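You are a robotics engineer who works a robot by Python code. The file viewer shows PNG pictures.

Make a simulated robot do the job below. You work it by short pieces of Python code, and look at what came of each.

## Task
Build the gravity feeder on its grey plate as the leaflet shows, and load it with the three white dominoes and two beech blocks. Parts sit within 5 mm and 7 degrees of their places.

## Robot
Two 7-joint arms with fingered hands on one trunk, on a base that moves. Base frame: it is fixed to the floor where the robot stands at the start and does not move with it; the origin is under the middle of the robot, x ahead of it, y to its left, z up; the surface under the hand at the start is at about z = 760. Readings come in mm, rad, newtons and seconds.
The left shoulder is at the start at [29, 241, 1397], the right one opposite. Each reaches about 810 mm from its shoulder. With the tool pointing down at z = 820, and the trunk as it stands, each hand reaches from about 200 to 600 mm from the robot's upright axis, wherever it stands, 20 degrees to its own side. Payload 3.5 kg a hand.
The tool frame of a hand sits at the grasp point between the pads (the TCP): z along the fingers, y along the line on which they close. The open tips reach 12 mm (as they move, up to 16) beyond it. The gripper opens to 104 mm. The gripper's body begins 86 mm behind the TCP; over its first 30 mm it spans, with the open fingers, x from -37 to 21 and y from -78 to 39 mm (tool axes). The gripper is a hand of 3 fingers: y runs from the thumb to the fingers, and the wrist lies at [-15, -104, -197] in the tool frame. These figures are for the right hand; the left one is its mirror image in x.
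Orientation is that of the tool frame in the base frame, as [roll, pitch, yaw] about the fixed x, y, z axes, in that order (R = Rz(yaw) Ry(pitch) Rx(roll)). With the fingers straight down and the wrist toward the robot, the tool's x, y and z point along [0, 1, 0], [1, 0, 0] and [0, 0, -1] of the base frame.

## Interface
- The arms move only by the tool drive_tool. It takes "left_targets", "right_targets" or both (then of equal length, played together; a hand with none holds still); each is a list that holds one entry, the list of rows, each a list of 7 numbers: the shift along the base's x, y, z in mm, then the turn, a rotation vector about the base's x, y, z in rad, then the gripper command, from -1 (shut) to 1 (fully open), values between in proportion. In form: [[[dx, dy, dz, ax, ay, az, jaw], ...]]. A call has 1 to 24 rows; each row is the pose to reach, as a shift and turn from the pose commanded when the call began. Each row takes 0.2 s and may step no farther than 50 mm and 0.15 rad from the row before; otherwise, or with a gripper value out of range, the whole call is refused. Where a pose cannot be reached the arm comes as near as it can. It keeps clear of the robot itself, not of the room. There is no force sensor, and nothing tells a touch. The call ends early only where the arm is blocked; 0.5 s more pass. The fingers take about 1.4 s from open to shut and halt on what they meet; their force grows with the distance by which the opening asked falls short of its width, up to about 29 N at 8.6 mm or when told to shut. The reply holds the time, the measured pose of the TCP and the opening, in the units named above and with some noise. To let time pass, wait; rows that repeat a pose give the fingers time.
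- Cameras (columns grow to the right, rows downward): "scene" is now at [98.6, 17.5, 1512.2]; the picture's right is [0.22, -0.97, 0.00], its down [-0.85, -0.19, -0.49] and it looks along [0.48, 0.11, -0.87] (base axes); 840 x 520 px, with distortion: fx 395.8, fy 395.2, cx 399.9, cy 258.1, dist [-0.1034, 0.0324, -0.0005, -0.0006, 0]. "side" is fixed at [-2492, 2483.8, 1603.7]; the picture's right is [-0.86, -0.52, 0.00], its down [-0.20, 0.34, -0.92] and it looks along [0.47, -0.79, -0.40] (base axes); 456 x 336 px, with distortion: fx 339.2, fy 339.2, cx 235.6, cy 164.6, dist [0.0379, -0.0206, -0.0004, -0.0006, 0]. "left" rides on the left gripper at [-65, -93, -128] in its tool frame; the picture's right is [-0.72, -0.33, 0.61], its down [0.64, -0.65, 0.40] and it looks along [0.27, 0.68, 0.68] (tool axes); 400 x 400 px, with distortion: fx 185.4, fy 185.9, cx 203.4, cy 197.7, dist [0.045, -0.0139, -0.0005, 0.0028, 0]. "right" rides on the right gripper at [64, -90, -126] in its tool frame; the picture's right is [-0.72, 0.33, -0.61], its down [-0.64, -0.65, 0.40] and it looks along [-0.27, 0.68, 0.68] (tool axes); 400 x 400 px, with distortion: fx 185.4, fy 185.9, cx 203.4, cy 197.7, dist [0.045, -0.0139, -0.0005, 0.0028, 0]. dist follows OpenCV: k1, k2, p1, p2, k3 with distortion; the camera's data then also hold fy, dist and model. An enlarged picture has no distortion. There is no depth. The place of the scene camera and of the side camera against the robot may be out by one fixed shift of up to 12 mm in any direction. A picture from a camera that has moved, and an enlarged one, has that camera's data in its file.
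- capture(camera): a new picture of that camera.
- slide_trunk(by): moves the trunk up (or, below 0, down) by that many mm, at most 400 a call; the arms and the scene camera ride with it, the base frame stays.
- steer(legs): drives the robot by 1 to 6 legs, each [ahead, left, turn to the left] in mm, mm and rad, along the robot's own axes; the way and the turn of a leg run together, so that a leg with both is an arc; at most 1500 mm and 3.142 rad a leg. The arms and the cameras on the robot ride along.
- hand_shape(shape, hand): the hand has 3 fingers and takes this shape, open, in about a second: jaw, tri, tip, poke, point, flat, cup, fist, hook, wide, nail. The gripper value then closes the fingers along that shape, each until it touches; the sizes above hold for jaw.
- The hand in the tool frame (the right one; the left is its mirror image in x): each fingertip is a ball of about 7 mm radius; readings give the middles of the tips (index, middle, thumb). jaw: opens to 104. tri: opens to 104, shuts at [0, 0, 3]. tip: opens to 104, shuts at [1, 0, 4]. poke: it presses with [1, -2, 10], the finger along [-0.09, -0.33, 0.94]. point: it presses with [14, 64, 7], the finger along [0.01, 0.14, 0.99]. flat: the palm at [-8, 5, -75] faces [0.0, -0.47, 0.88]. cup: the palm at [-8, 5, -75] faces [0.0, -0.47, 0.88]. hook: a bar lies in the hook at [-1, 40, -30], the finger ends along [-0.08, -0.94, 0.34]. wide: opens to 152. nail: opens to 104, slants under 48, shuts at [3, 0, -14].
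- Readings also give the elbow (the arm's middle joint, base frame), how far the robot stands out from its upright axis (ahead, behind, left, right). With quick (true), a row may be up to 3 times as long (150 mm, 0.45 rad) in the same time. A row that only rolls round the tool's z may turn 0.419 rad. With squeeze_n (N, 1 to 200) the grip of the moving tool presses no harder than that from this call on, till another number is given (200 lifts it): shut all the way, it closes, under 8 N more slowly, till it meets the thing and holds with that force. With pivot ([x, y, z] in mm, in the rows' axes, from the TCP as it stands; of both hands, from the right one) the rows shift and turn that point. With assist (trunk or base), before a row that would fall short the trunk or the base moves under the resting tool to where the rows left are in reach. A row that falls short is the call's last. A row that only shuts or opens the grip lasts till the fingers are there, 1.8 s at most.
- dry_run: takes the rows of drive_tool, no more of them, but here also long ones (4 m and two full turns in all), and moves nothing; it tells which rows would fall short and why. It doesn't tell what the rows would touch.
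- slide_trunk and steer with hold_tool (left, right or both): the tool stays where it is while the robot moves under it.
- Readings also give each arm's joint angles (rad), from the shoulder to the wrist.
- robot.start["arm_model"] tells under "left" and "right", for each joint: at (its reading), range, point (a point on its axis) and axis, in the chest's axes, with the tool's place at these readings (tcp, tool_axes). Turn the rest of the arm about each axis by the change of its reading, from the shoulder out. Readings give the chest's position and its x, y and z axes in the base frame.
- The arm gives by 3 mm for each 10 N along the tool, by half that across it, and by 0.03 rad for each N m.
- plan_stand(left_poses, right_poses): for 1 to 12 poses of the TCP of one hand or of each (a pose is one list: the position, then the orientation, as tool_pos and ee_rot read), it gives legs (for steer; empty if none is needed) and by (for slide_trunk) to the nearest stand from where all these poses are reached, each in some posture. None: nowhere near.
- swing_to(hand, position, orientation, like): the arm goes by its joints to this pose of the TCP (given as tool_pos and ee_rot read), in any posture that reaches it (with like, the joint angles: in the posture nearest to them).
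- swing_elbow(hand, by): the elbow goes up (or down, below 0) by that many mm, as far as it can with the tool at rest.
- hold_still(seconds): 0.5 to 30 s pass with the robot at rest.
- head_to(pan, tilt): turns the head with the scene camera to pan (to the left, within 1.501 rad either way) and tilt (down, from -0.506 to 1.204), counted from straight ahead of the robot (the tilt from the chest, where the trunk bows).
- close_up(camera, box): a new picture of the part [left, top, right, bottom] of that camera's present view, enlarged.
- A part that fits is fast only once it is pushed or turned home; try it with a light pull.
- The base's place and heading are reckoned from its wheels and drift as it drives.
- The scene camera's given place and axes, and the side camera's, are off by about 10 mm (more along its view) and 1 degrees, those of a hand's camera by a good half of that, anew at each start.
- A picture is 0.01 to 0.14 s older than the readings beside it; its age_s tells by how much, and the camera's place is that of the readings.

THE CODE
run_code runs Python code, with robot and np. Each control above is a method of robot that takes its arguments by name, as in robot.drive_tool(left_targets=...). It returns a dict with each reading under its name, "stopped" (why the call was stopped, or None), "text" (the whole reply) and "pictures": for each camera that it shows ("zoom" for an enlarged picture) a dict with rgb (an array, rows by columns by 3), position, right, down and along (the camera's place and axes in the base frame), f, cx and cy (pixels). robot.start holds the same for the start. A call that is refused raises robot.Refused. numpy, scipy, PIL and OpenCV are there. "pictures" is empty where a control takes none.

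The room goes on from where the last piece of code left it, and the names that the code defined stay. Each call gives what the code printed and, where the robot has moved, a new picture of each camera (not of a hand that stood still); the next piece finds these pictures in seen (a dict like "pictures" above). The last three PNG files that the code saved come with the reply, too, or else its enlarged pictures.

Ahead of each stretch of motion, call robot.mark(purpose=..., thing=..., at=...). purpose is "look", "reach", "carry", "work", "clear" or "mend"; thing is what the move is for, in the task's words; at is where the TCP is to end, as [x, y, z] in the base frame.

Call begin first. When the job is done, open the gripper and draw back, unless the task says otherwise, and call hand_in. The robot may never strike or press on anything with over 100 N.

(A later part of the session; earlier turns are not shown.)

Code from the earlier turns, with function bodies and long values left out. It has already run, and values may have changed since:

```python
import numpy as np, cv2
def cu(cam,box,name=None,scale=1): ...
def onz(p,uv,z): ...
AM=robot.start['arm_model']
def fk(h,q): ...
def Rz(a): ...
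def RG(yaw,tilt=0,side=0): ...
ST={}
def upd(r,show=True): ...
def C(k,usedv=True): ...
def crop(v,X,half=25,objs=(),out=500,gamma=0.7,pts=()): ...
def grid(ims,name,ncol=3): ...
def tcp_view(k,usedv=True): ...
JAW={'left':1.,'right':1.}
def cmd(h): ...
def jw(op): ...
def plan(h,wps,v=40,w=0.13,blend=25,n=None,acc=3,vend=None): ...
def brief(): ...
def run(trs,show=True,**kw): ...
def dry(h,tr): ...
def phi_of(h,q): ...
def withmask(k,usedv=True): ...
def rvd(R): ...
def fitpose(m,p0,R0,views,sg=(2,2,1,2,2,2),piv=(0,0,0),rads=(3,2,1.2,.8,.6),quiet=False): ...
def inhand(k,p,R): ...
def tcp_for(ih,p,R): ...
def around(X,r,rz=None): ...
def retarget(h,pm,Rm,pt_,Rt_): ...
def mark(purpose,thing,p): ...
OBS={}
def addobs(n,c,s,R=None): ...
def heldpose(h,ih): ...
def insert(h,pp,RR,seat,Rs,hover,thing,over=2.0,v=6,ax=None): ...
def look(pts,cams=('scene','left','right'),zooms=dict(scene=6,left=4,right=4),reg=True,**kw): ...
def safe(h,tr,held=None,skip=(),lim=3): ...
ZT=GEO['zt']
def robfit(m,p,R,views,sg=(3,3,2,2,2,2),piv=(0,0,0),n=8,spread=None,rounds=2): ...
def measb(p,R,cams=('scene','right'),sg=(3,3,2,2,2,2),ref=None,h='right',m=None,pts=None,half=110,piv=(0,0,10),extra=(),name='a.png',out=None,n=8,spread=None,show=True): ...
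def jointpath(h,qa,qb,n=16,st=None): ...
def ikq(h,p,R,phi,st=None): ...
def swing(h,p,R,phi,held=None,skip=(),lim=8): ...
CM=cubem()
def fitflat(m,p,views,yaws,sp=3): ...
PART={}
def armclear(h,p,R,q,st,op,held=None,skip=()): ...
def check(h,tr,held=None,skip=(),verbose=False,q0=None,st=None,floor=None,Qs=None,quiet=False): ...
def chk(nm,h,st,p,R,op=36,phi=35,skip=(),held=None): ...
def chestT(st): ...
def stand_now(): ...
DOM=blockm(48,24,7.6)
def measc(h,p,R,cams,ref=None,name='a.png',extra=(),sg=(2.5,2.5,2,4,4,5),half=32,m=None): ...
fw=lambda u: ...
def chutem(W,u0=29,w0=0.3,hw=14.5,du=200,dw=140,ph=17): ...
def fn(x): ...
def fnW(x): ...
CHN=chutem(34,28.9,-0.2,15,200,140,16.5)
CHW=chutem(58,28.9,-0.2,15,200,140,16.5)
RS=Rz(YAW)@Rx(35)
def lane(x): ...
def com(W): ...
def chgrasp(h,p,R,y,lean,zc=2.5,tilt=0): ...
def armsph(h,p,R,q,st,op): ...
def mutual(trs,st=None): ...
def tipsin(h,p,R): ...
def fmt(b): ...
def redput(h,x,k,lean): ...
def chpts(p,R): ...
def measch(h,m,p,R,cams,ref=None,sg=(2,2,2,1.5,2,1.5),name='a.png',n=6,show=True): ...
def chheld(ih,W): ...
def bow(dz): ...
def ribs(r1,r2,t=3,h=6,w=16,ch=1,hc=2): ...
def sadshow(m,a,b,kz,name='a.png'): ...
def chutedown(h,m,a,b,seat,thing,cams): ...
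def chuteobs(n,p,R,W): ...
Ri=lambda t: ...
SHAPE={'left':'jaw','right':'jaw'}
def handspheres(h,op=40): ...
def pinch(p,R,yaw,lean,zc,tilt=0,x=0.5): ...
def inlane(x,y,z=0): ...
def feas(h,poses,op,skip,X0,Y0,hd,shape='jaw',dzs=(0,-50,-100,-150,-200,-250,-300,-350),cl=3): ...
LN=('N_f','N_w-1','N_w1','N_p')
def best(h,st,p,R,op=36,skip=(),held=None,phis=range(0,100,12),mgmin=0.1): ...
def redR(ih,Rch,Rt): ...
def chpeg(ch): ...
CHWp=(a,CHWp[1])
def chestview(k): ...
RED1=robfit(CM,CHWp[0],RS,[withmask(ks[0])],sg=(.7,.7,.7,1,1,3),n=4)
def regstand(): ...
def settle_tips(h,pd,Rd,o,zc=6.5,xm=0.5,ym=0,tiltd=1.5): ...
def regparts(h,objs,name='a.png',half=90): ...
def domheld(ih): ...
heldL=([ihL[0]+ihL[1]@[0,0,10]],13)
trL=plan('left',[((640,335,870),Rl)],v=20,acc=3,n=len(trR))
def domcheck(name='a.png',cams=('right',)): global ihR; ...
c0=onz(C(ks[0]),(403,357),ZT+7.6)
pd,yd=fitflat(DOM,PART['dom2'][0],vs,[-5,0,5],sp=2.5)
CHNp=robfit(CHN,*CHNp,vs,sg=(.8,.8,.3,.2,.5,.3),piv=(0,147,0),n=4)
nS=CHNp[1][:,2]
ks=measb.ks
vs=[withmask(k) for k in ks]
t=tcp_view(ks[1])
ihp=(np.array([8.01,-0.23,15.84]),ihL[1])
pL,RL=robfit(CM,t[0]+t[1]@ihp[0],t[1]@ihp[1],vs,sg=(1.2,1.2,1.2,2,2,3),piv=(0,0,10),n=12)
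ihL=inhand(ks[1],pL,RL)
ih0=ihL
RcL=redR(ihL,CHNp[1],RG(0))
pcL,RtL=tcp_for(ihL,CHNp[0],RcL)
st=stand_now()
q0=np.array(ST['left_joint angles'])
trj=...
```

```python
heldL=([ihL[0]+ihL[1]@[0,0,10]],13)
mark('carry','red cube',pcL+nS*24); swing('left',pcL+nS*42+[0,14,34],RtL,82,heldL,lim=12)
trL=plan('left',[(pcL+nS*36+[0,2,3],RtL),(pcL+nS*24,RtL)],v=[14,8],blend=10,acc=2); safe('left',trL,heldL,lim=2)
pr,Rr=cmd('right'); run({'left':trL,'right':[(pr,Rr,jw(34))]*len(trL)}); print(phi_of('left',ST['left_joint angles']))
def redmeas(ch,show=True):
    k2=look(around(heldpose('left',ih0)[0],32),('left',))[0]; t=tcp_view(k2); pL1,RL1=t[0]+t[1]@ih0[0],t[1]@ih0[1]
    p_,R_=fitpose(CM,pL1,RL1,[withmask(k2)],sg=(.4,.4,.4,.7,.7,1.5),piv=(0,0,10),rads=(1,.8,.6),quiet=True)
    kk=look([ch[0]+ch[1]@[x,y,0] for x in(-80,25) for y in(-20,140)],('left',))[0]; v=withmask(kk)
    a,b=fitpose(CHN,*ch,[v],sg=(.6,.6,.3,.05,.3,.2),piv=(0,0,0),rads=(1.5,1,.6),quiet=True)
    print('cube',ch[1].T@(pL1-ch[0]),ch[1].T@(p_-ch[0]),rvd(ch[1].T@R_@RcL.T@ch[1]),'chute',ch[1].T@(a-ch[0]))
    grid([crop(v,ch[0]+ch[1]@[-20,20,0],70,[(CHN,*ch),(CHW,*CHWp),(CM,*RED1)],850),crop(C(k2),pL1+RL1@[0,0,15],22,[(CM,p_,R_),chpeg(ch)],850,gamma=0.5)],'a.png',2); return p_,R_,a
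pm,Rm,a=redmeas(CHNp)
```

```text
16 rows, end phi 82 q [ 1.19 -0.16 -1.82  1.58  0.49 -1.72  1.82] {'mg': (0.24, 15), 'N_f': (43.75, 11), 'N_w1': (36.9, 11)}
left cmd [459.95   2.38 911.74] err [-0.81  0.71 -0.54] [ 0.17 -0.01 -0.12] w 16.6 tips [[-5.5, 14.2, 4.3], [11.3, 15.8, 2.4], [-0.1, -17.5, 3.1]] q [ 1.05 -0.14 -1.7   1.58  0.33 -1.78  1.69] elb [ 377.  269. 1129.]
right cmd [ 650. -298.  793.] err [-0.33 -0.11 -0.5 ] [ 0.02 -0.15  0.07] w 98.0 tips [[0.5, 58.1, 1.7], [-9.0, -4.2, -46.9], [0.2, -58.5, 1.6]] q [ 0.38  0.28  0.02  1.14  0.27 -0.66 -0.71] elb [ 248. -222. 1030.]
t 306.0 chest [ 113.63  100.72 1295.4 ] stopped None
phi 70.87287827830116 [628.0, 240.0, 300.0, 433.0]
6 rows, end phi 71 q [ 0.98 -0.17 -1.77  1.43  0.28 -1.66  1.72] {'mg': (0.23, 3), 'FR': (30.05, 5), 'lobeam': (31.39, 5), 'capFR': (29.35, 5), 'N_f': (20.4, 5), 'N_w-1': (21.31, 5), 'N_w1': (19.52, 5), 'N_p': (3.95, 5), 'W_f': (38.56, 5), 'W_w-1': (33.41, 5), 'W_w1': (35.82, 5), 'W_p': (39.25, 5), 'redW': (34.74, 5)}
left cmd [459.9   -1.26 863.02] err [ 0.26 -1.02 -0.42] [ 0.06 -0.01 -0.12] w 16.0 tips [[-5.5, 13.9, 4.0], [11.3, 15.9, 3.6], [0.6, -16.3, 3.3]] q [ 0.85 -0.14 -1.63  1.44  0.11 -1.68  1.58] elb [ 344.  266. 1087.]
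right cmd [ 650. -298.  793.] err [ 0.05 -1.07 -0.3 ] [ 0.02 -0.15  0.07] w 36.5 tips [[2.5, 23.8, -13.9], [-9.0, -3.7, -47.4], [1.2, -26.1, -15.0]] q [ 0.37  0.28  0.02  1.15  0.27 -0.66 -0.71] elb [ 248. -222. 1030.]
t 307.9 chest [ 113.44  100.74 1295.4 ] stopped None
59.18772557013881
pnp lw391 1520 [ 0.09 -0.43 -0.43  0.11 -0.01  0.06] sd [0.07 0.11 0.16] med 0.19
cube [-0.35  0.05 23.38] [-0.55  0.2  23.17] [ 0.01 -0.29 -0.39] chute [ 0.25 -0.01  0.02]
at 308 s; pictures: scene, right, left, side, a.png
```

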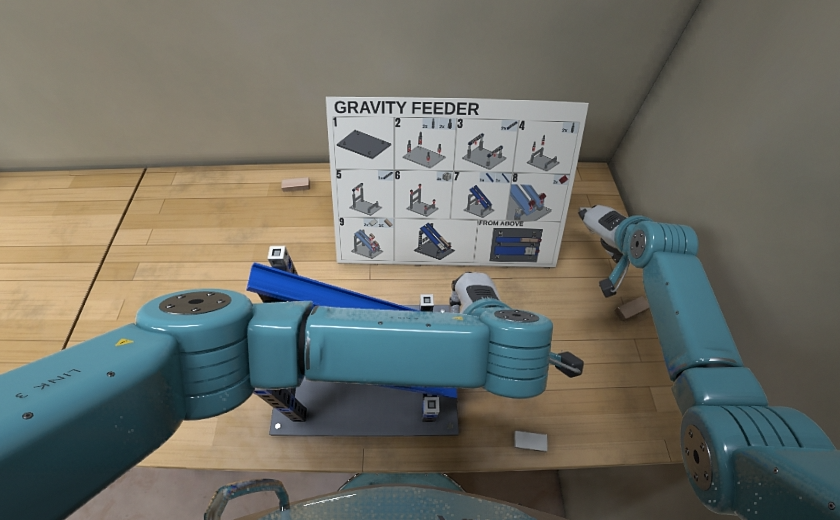

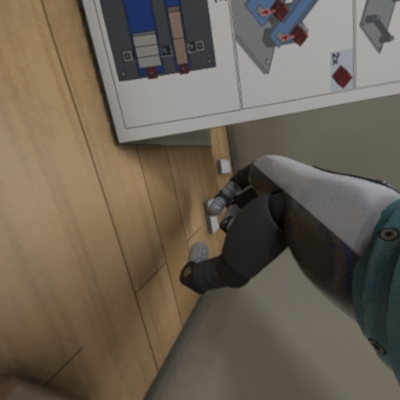

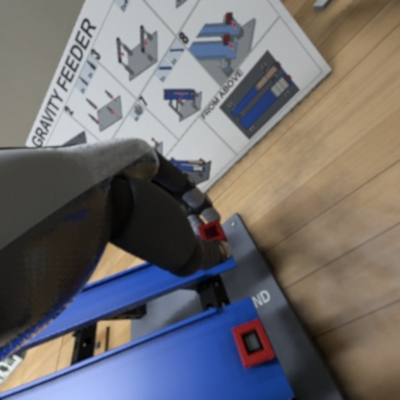

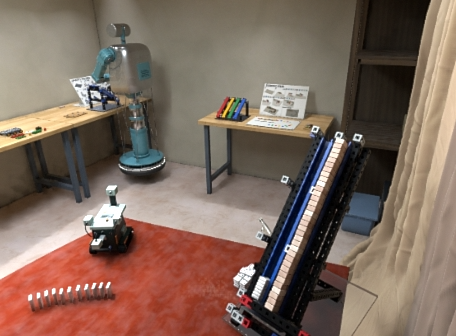

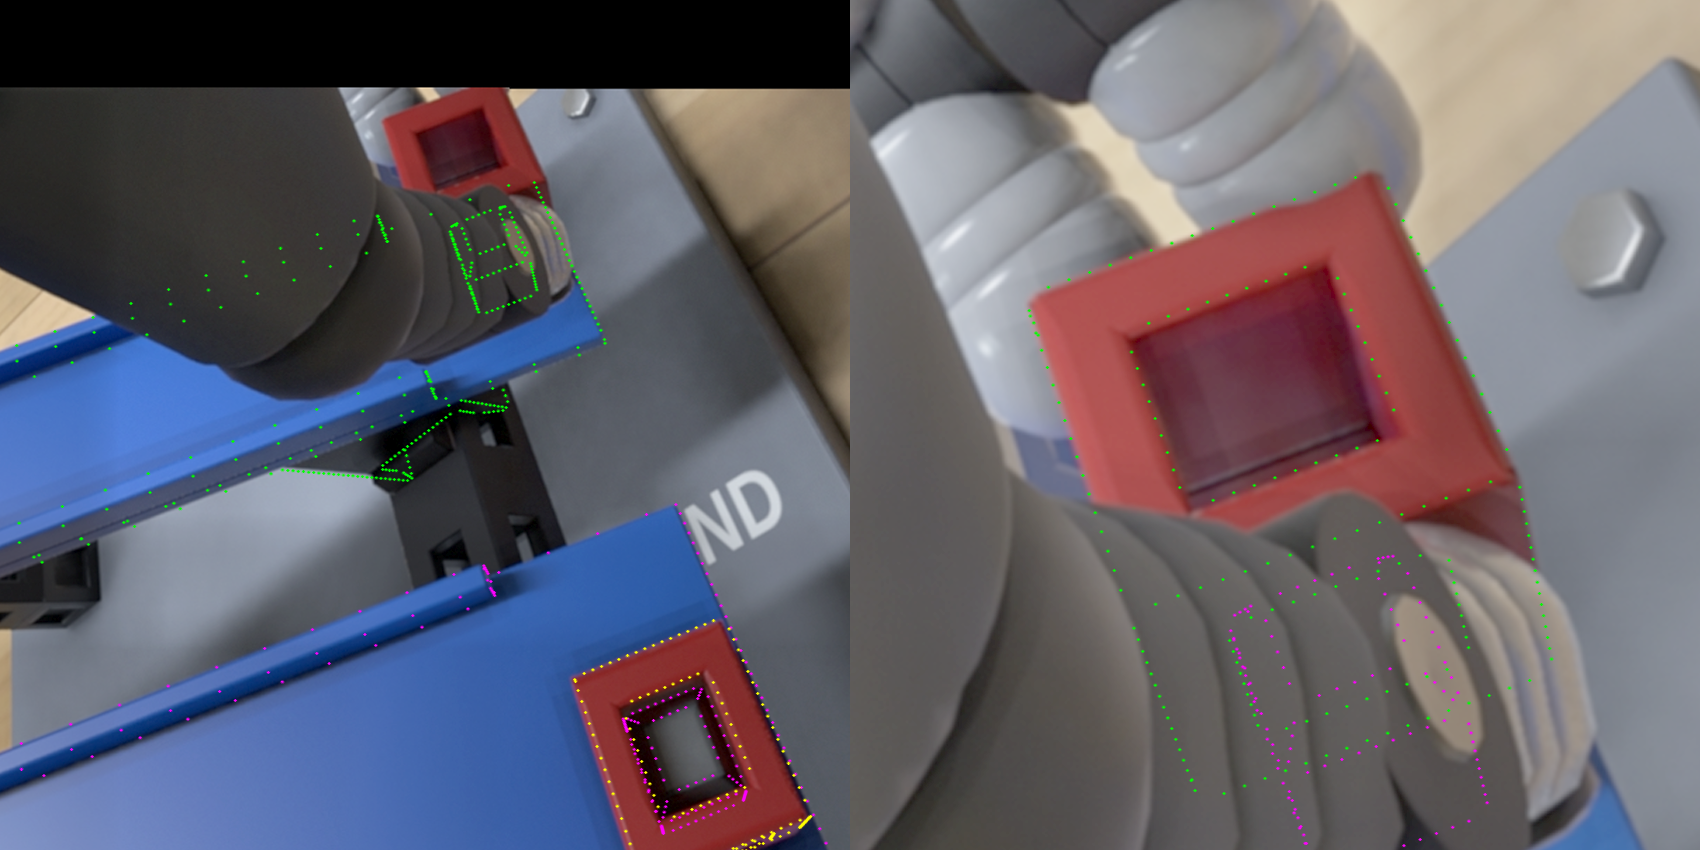

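```python
pz=cu('side',[60,60,136,116],'a.png',3); print(pz['rgb'].shape)
q=np.array(ST['left_joint angles']); c,Rc=chestT(stand_now()); _,_,P,A=fk('left',q); print(c+P[3]@Rc.T,A[3]@Rc.T,{k:round(float(v),1) for k,v in armclear('left',*cmd('left'),q,stand_now(),20).items() if v<30})
```

```text
(334, 456, 3)
[ 341.37  268.82 1084.79] [-0.7   0.06 -0.71] {'mg': 0.3, 'capN': 27.8, 'capFR': 29.4, 'N_f': 25.3, 'N_w-1': 29.0, 'N_w1': 19.5, 'N_p': 13.0, 'W_f': 14.6, 'W_w-1': 8.9}
at 308 s; pictures: a.png
```

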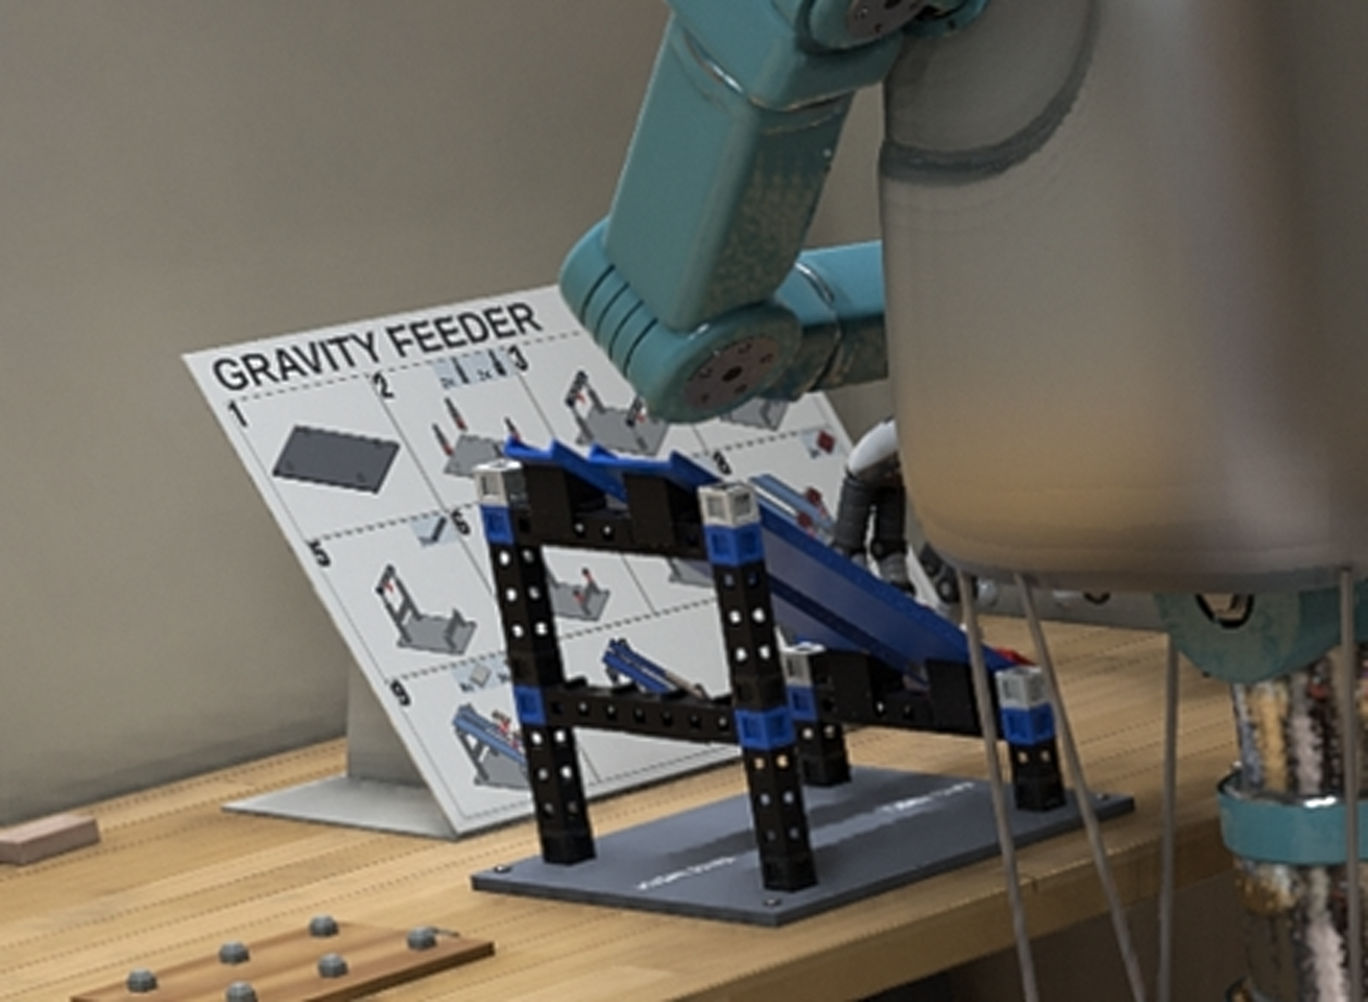

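```python
import inspect
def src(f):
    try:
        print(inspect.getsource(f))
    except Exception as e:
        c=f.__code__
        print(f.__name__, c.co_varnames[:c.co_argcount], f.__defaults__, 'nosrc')
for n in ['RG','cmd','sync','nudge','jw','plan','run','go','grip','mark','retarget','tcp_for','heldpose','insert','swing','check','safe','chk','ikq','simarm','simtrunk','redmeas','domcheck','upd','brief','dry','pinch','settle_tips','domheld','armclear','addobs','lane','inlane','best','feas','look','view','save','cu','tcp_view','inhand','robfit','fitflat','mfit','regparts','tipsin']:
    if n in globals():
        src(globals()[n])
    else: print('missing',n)
```

```text
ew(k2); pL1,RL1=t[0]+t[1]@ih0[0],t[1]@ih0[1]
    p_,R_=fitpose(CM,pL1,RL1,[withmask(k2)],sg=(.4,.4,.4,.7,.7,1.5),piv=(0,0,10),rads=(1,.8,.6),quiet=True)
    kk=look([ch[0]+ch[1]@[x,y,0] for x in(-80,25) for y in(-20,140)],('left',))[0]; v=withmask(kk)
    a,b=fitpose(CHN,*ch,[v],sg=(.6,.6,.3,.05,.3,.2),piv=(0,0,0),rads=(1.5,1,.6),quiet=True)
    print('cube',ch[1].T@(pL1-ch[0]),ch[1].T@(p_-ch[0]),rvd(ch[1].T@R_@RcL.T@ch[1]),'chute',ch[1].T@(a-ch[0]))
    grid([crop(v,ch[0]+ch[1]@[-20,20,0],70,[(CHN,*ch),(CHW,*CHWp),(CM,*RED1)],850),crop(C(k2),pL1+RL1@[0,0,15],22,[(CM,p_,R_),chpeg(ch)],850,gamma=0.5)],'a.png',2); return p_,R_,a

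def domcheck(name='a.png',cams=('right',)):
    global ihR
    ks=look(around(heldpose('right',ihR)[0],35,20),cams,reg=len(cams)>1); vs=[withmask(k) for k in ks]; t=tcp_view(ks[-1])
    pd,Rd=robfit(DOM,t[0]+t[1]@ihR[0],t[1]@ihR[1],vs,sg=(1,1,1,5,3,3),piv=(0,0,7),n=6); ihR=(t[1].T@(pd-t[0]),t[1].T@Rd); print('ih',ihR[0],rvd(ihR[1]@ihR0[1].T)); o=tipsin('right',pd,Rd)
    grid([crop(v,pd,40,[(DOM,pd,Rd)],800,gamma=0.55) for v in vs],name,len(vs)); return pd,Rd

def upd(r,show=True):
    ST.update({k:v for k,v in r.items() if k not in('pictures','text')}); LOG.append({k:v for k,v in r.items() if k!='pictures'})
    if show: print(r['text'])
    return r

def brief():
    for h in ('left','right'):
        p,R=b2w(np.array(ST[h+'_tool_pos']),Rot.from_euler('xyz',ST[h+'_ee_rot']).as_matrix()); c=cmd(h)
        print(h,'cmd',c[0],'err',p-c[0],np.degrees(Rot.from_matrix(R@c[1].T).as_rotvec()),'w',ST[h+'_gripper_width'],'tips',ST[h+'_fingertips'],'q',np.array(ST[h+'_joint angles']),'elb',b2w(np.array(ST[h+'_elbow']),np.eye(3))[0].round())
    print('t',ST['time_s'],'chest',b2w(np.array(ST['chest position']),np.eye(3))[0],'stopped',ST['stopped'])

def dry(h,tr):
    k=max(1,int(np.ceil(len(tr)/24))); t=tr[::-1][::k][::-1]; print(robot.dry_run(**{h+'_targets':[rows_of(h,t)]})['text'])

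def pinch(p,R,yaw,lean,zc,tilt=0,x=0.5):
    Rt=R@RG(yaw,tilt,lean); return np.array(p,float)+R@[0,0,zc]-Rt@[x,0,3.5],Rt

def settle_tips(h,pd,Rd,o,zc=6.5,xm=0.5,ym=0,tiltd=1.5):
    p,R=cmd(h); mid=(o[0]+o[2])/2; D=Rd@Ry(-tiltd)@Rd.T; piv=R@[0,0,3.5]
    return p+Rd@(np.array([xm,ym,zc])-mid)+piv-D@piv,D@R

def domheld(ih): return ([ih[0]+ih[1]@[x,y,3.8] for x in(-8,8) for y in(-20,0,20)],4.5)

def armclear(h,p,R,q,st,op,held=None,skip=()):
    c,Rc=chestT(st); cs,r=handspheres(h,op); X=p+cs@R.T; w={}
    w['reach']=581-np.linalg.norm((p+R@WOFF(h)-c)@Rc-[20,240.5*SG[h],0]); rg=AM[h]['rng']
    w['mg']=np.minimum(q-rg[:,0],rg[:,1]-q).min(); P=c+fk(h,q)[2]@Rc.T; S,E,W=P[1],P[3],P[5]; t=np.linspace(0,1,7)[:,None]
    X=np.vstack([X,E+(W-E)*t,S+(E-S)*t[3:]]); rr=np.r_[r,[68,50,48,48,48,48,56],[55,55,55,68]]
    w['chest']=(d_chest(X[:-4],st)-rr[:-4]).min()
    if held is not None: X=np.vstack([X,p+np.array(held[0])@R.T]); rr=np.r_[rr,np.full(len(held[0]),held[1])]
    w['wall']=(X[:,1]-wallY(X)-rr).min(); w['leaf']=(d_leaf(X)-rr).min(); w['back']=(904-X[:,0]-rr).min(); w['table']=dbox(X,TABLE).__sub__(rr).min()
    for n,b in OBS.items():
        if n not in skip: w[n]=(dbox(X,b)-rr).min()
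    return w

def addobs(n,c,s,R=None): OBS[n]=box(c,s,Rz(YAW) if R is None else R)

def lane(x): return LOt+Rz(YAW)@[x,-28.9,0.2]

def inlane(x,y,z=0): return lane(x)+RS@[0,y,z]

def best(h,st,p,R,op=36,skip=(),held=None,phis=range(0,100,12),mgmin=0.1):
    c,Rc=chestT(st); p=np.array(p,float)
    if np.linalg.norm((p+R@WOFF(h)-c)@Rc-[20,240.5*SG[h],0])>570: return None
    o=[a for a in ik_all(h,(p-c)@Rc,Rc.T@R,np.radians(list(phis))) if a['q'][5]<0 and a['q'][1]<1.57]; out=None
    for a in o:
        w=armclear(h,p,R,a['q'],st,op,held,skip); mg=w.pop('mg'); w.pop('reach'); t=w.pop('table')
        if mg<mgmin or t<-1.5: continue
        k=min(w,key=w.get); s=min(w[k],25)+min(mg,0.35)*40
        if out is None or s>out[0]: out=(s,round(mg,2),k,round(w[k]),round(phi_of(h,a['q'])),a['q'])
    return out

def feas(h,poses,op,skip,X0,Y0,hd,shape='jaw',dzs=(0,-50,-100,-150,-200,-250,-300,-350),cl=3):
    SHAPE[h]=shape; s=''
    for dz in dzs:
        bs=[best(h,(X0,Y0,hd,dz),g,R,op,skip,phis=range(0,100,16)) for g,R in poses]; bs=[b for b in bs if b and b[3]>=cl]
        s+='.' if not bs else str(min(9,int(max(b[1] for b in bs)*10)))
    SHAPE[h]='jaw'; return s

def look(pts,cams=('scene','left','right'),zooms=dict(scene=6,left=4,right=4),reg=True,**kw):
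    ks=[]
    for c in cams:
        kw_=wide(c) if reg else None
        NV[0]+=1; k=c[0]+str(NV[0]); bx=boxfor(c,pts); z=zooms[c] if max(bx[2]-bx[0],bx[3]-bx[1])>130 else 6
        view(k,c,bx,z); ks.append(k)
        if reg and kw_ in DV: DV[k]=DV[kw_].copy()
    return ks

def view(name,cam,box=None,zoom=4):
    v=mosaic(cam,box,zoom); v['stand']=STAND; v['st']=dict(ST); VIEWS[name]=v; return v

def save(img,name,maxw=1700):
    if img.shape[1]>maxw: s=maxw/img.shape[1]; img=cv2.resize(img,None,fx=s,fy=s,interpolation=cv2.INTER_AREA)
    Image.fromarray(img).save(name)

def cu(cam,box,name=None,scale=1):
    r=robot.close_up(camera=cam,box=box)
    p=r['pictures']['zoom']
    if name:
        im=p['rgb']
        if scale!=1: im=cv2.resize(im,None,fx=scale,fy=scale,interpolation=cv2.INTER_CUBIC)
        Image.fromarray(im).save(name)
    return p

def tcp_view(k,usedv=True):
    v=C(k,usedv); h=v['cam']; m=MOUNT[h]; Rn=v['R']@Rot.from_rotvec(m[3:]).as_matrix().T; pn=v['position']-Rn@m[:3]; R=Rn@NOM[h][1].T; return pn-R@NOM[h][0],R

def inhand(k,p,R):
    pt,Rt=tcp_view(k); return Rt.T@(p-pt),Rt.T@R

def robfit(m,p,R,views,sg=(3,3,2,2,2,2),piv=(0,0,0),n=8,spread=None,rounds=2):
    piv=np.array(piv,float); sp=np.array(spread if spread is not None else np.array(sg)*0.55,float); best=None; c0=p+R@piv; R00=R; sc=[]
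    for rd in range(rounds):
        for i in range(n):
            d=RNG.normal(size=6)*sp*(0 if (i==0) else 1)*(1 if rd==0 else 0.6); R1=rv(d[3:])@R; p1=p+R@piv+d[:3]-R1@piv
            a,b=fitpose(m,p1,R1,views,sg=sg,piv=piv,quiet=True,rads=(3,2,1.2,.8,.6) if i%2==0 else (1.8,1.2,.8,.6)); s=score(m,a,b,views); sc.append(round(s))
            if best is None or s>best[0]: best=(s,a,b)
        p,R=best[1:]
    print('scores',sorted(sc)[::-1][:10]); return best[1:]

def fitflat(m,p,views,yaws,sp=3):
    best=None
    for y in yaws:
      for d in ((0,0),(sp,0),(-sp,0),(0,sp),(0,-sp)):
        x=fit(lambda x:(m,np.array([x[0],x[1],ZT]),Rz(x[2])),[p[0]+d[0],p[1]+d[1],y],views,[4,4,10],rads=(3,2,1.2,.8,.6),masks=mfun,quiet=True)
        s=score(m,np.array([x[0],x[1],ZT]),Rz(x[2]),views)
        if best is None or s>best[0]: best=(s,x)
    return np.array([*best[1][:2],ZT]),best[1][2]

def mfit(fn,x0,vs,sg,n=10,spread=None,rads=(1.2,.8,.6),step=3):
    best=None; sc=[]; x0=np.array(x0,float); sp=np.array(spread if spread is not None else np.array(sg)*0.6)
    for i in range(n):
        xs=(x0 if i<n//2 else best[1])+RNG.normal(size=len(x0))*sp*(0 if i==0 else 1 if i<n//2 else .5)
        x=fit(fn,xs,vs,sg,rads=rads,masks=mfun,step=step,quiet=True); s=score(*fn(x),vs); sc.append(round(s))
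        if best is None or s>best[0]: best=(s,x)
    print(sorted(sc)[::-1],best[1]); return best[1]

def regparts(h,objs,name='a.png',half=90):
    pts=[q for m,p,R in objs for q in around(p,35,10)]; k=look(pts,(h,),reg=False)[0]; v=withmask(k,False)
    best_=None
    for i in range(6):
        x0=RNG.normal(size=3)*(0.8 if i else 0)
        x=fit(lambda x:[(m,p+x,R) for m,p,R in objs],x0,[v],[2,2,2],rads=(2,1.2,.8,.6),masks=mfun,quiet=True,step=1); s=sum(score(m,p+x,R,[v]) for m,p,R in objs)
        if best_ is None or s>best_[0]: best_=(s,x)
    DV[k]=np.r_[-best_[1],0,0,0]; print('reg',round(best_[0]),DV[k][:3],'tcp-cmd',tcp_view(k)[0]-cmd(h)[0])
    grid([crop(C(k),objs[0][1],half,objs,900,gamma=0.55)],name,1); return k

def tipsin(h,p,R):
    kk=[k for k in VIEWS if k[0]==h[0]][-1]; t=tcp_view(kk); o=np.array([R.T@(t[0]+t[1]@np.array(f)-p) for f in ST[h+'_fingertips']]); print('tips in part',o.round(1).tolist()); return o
at 308 s; pictures: none, as the robot has not moved
```

```python
brief(); print(stand_now(), JAW, SHAPE)
pc,Rc=retarget('left',pm,Rm,a,RcL)
print('pc',pc,'cmd',cmd('left')[0],'nS',nS)
tr=plan('left',[(pc+nS*19.5,Rc),(pc-nS*0.6,Rc)],v=[3,4],w=0.05,blend=1.5,acc=2)
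print(len(tr))
check('left',tr,verbose=True)
print(list(OBS))
v1=cu('scene',[0,0,840,520],'s.png'); v2=cu('side',[40,40,176,140],'t.png')
```

```text
left cmd [459.9   -1.26 863.02] err [ 0.26 -1.02 -0.42] [ 0.06 -0.01 -0.12] w 16.0 tips [[-5.5, 13.9, 4.0], [11.3, 15.9, 3.6], [0.6, -16.3, 3.3]] q [ 0.85 -0.14 -1.63  1.44  0.11 -1.68  1.58] elb [ 344.  266. 1087.]
right cmd [ 650. -298.  793.] err [ 0.05 -1.07 -0.3 ] [ 0.02 -0.15  0.07] w 36.5 tips [[2.5, 23.8, -13.9], [-9.0, -3.7, -47.4], [1.2, -26.1, -15.0]] q [ 0.37  0.28  0.02  1.15  0.27 -0.66 -0.71] elb [ 248. -222. 1030.]
t 307.9 chest [ 113.44  100.74 1295.4 ] stopped None
(91.1, 100.9, -0.28, -101.6) {'left': -1.0, 'right': -0.34615384615384615} {'left': 'jaw', 'right': 'nail'}
pc [460.73  11.89 843.95] cmd [459.9   -1.26 863.02] nS [ 0.   -0.58  0.82]
8
0 [460.  -1. 862.] [ 0.85 -0.15 -1.63  1.43  0.11 -1.68  1.58] 59 {'capN': 28, 'N_f': 24, 'N_w-1': 26, 'N_w1': 19, 'N_p': 8, 'W_f': 15, 'W_w-1': 9}
1 [461.   1. 860.] [ 0.85 -0.15 -1.63  1.42  0.11 -1.68  1.58] 59 {'FR': 30, 'lobeam': 30, 'NLp': 29, 'capN': 27, 'capFR': 29, 'N_f': 21, 'N_w-1': 25, 'N_w1': 16, 'N_p': 5, 'W_f': 14, 'W_w-1': 8}
2 [461.   3. 857.] [ 0.85 -0.14 -1.63  1.42  0.1  -1.67  1.59] 59 {'FR': 27, 'lobeam': 26, 'NLp': 29, 'capN': 26, 'capFR': 26, 'N_f': 17, 'N_w-1': 22, 'N_w1': 13, 'N_p': 2, 'W_f': 13, 'W_w-1': 8}
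3 [461.   5. 854.] [ 0.84 -0.13 -1.63  1.42  0.1  -1.67  1.59] 59 {'FR': 24, 'lobeam': 23, 'NLp': 28, 'capN': 25, 'capFR': 23, 'N_f': 14, 'N_w-1': 20, 'N_w1': 10, 'N_p': -1, 'W_f': 12, 'W_w-1': 7}
4 [461.   7. 851.] [ 0.84 -0.13 -1.64  1.42  0.1  -1.66  1.59] 59 {'FR': 21, 'lobeam': 19, 'NLp': 27, 'capN': 24, 'capFR': 20, 'N_f': 10, 'N_w-1': 19, 'N_w1': 8, 'N_p': -3, 'W_f': 11, 'W_w-1': 6, 'W_w1': 29}
5 [461.   9. 848.] [ 0.84 -0.12 -1.64  1.42  0.1  -1.65  1.59] 59 {'FR': 18, 'lobeam': 16, 'NLp': 26, 'capN': 24, 'capFR': 18, 'N_f': 7, 'N_w-1': 17, 'N_w1': 5, 'N_p': -4, 'W_f': 11, 'W_w-1': 5, 'W_w1': 26}
6 [461.  11. 845.] [ 0.83 -0.12 -1.64  1.42  0.09 -1.65  1.6 ] 59 {'FR': 16, 'lobeam': 13, 'NLp': 26, 'capN': 23, 'capFR': 15, 'N_f': 3, 'N_w-1': 14, 'N_w1': 4, 'N_p': -6, 'W_f': 10, 'W_w-1': 5, 'W_w1': 24}
7 [461.  12. 843.] [ 0.83 -0.11 -1.65  1.42  0.09 -1.64  1.6 ] 60 {'FR': 15, 'lobeam': 11, 'NLp': 25, 'capN': 22, 'capFR': 14, 'N_f': 1, 'N_w-1': 13, 'N_w1': 3, 'N_p': -6, 'W_f': 9, 'W_w-1': 4, 'W_w1': 23, 'redW': 29}
8 rows, end phi 60 q [ 0.83 -0.11 -1.65  1.42  0.09 -1.64  1.6 ] {'mg': (0.25, 0), 'FR': (14.59, 7), 'lobeam': (11.27, 7), 'NLp': (25.48, 7), 'topbeam': (37.36, 7), 'capN': (22.48, 7), 'capFR': (14.31, 7), 'N_f': (1.26, 7), 'N_w-1': (12.73, 7), 'N_w1': (2.54, 7), 'N_p': (-5.88, 6), 'W_f': (9.45, 7), 'W_w-1': (4.41, 7), 'W_w1': (23.1, 7), 'W_p': (34.0, 7), 'redW': (29.17, 7)}
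['FL', 'NL', 'FR', 'NR', 'hibeam', 'lobeam', 'NLp', 'FLp', 'dom1', 'dom3', 'be1', 'be2', 'topbeam', 'capN', 'capF', 'capFR', 'capNR', 'N_f', 'N_w-1', 'N_w1', 'N_p', 'holder', 'hpegs', 'brack', 'bolt', 'W_f', 'W_w-1', 'W_w1', 'W_p', 'redW', 'dom2']
at 308 s; pictures: s.png, t.png
```

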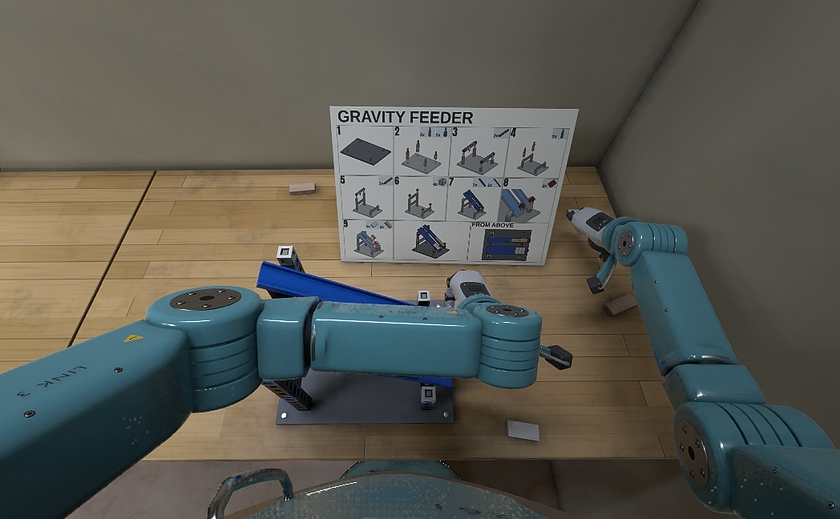

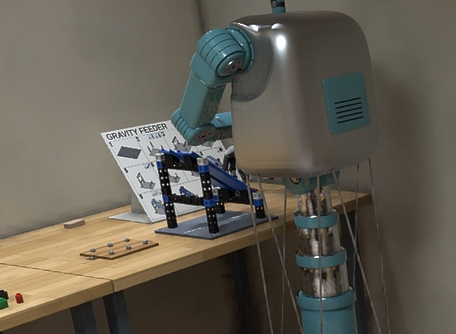

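```python
print(AM['left']['rng'])
for dz in (-102,-60):
  st=stand_now()[:3]+(dz,)
  for phi in (55,60,66,72,78):
    q=ikq('left',pc,Rc,phi,st); c,Rc_=chestT(st)
    if q is None: print(dz,phi,None); continue
    P=c+fk('left',q)[2]@Rc_.T; w=armclear('left',pc,Rc,q,st,20)
    print(dz,phi,q.round(2),P[3].round(),round(w['mg'],2),{k:round(v) for k,v in w.items() if k in('W_f','W_w-1','W_w1','capN','chest')})
```

```text
[[-1.15  2.97]
 [-0.4   2.57]
 [-2.57  2.57]
 [ 0.03  2.51]
 [-2.86  2.86]
 [-2.01  2.01]
 [-3.    3.  ]]
-102 55 [ 0.78 -0.11 -1.59  1.42  0.03 -1.65  1.55] [ 328.  278. 1069.] 0.29 {'chest': 40, 'capN': 14, 'W_f': 4, 'W_w-1': 0, 'W_w1': 17}
-102 60 [ 0.84 -0.11 -1.65  1.42  0.1  -1.65  1.6 ] [ 339.  277. 1079.] 0.29 {'chest': 49, 'capN': 23, 'W_f': 10, 'W_w-1': 5, 'W_w1': 17}
-102 66 [ 0.9  -0.12 -1.73  1.42  0.18 -1.64  1.67] [ 351.  275. 1092.] 0.28 {'chest': 59, 'capN': 36, 'W_f': 19, 'W_w-1': 15, 'W_w1': 17}
-102 72 [ 0.97 -0.13 -1.8   1.42  0.26 -1.62  1.74] [ 362.  272. 1105.] 0.27 {'chest': 66, 'capN': 49, 'W_f': 19, 'W_w-1': 27, 'W_w1': 17}
-102 78 [ 1.03 -0.15 -1.87  1.42  0.34 -1.6   1.81] [ 371.  267. 1119.] 0.25 {'chest': 66, 'capN': 63, 'W_f': 19, 'W_w-1': 41, 'W_w1': 17}
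-60 55 [ 0.73 -0.14 -1.63  1.26  0.01 -1.51  1.58] [ 313.  270. 1106.] 0.26 {'chest': 25, 'capN': 51, 'W_f': 19, 'W_w-1': 39, 'W_w1': 17}
-60 60 [ 0.78 -0.14 -1.69  1.26  0.07 -1.51  1.64] [ 322.  269. 1114.] 0.26 {'chest': 33, 'capN': 58, 'W_f': 19, 'W_w-1': 43, 'W_w1': 17}
-60 66 [ 0.84 -0.15 -1.77  1.26  0.15 -1.5   1.7 ] [ 333.  266. 1125.] 0.25 {'chest': 42, 'capN': 68, 'W_f': 19, 'W_w-1': 50, 'W_w1': 17}
-60 72 [ 0.9  -0.17 -1.85  1.26  0.23 -1.49  1.76] [ 343.  262. 1136.] 0.23 {'chest': 50, 'capN': 79, 'W_f': 19, 'W_w-1': 58, 'W_w1': 17}
-60 78 [ 0.95 -0.19 -1.93  1.26  0.31 -1.47  1.83] [ 352.  258. 1148.] 0.21 {'chest': 57, 'capN': 91, 'W_f': 19, 'W_w-1': 58, 'W_w1': 17}
at 308 s; pictures: none, as the robot has not moved
```

```python
mark('carry','red cube',cmd('left')[0])
upd(robot.swing_elbow(hand='left',by=40),False); brief(); print(phi_of('left',ST['left_joint angles']),stand_now())
pm,Rm,a=redmeas(CHNp)
print(CHNp[1].T@(pm-a))
```

```text
left cmd [459.9   -1.26 863.02] err [ 0.41 -1.44 -0.72] [ 0.06 -0.01 -0.12] w 16.0 tips [[-5.5, 13.9, 4.0], [11.3, 15.9, 3.6], [0.6, -16.3, 3.3]] q [ 1.05 -0.18 -1.84  1.43  0.36 -1.63  1.78] elb [ 375.  259. 1126.]
right cmd [ 650. -298.  793.] err [ 0.06 -0.97 -0.4 ] [ 0.02 -0.15  0.07] w 35.2 tips [[2.3, 25.4, -14.1], [-8.8, -4.0, -47.0], [1.3, -25.1, -15.3]] q [ 0.37  0.28  0.02  1.14  0.27 -0.66 -0.71] elb [ 248. -222. 1030.]
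t 308.9 chest [ 113.45  100.84 1295.5 ] stopped None
77.21744166663721 (91.2, 101.0, -0.28, -101.5)
pnp lw394 1508 [-0.43  0.51 -0.27  0.04  0.13  0.11] sd [0.08 0.13 0.19] med 0.2
cube [-0.21 -0.46 23.42] [-0.4  -0.34 23.23] [ 0.05 -0.34 -0.35] chute [ 0.33  0.02 -0.01]
[-0.73 -0.35 23.23]
at 309 s; pictures: scene, side, a.png
```

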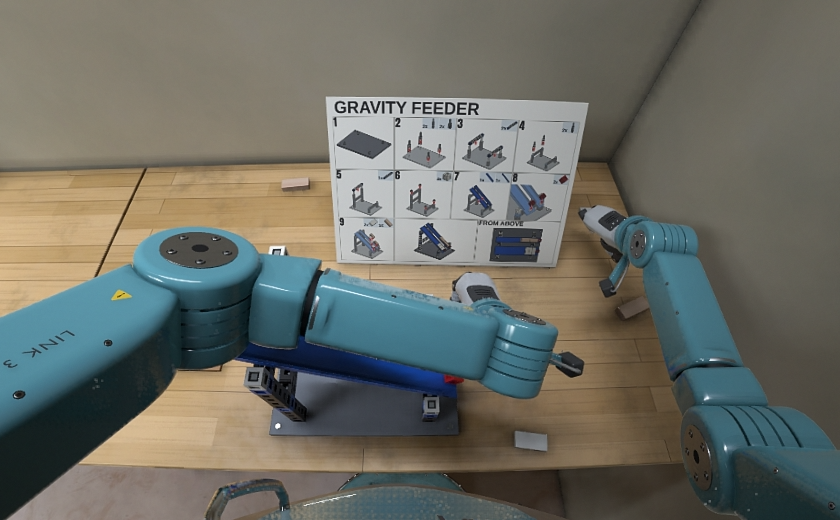

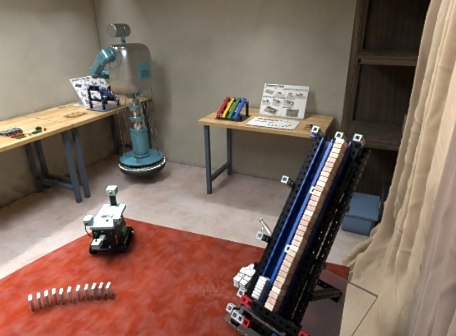

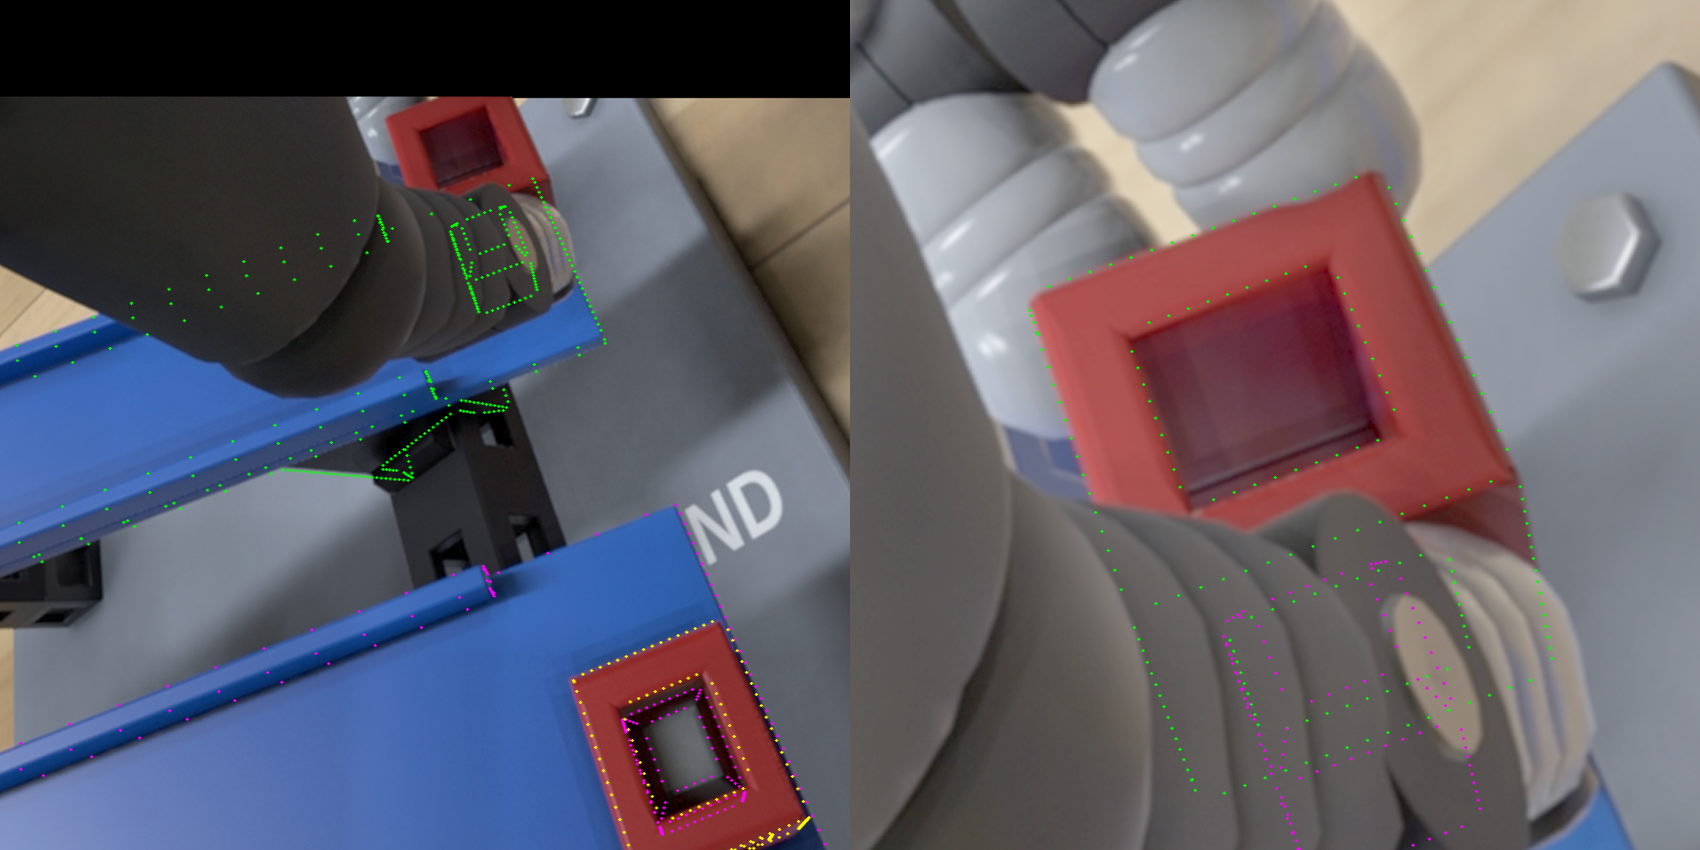

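```python
aa=(a+CHNp[0])/2+CHNp[1]@[0.1,0,0]
pc,Rc=insert('left',pm,Rm,aa,RcL,19.5,'red cube',over=0.6,v=4,ax=nS)
print(phi_of('left',ST['left_joint angles']))
pm,Rm,a=redmeas(CHNp); print(CHNp[1].T@(pm-a))
```

```text
left cmd [460.61  12.75 843.73] err [-1.16 -0.92  0.67] [-0.   -0.09 -0.15] w 16.0 tips [[-6.2, 15.0, 3.3], [11.2, 14.6, 3.3], [-0.1, -17.1, 3.6]] q [ 0.87 -0.11 -1.69  1.44  0.13 -1.64  1.64] elb [ 344.  277. 1085.]
right cmd [ 650. -298.  793.] err [-0.08 -1.25 -0.4 ] [-0.08 -0.2  -0.1 ] w 35.2 tips [[2.3, 25.4, -14.1], [-8.8, -4.0, -47.0], [1.3, -25.1, -15.3]] q [ 0.37  0.28  0.02  1.15  0.27 -0.66 -0.71] elb [ 248. -222. 1030.]
t 310.8 chest [ 113.31  100.56 1295.4 ] stopped None
62.813057252868056
pnp lw397 1560 [-0.1  -0.25 -0.69  0.12  0.1   0.1 ] sd [0.06 0.11 0.16] med 0.21
cube [-0.2   0.78  0.55] [-0.23  0.58  0.54] [0.17 0.29 0.39] chute [ 0.18  0.42 -0.21]
[-0.41  0.16  0.75]
at 311 s; pictures: scene, left, side, a.png
```

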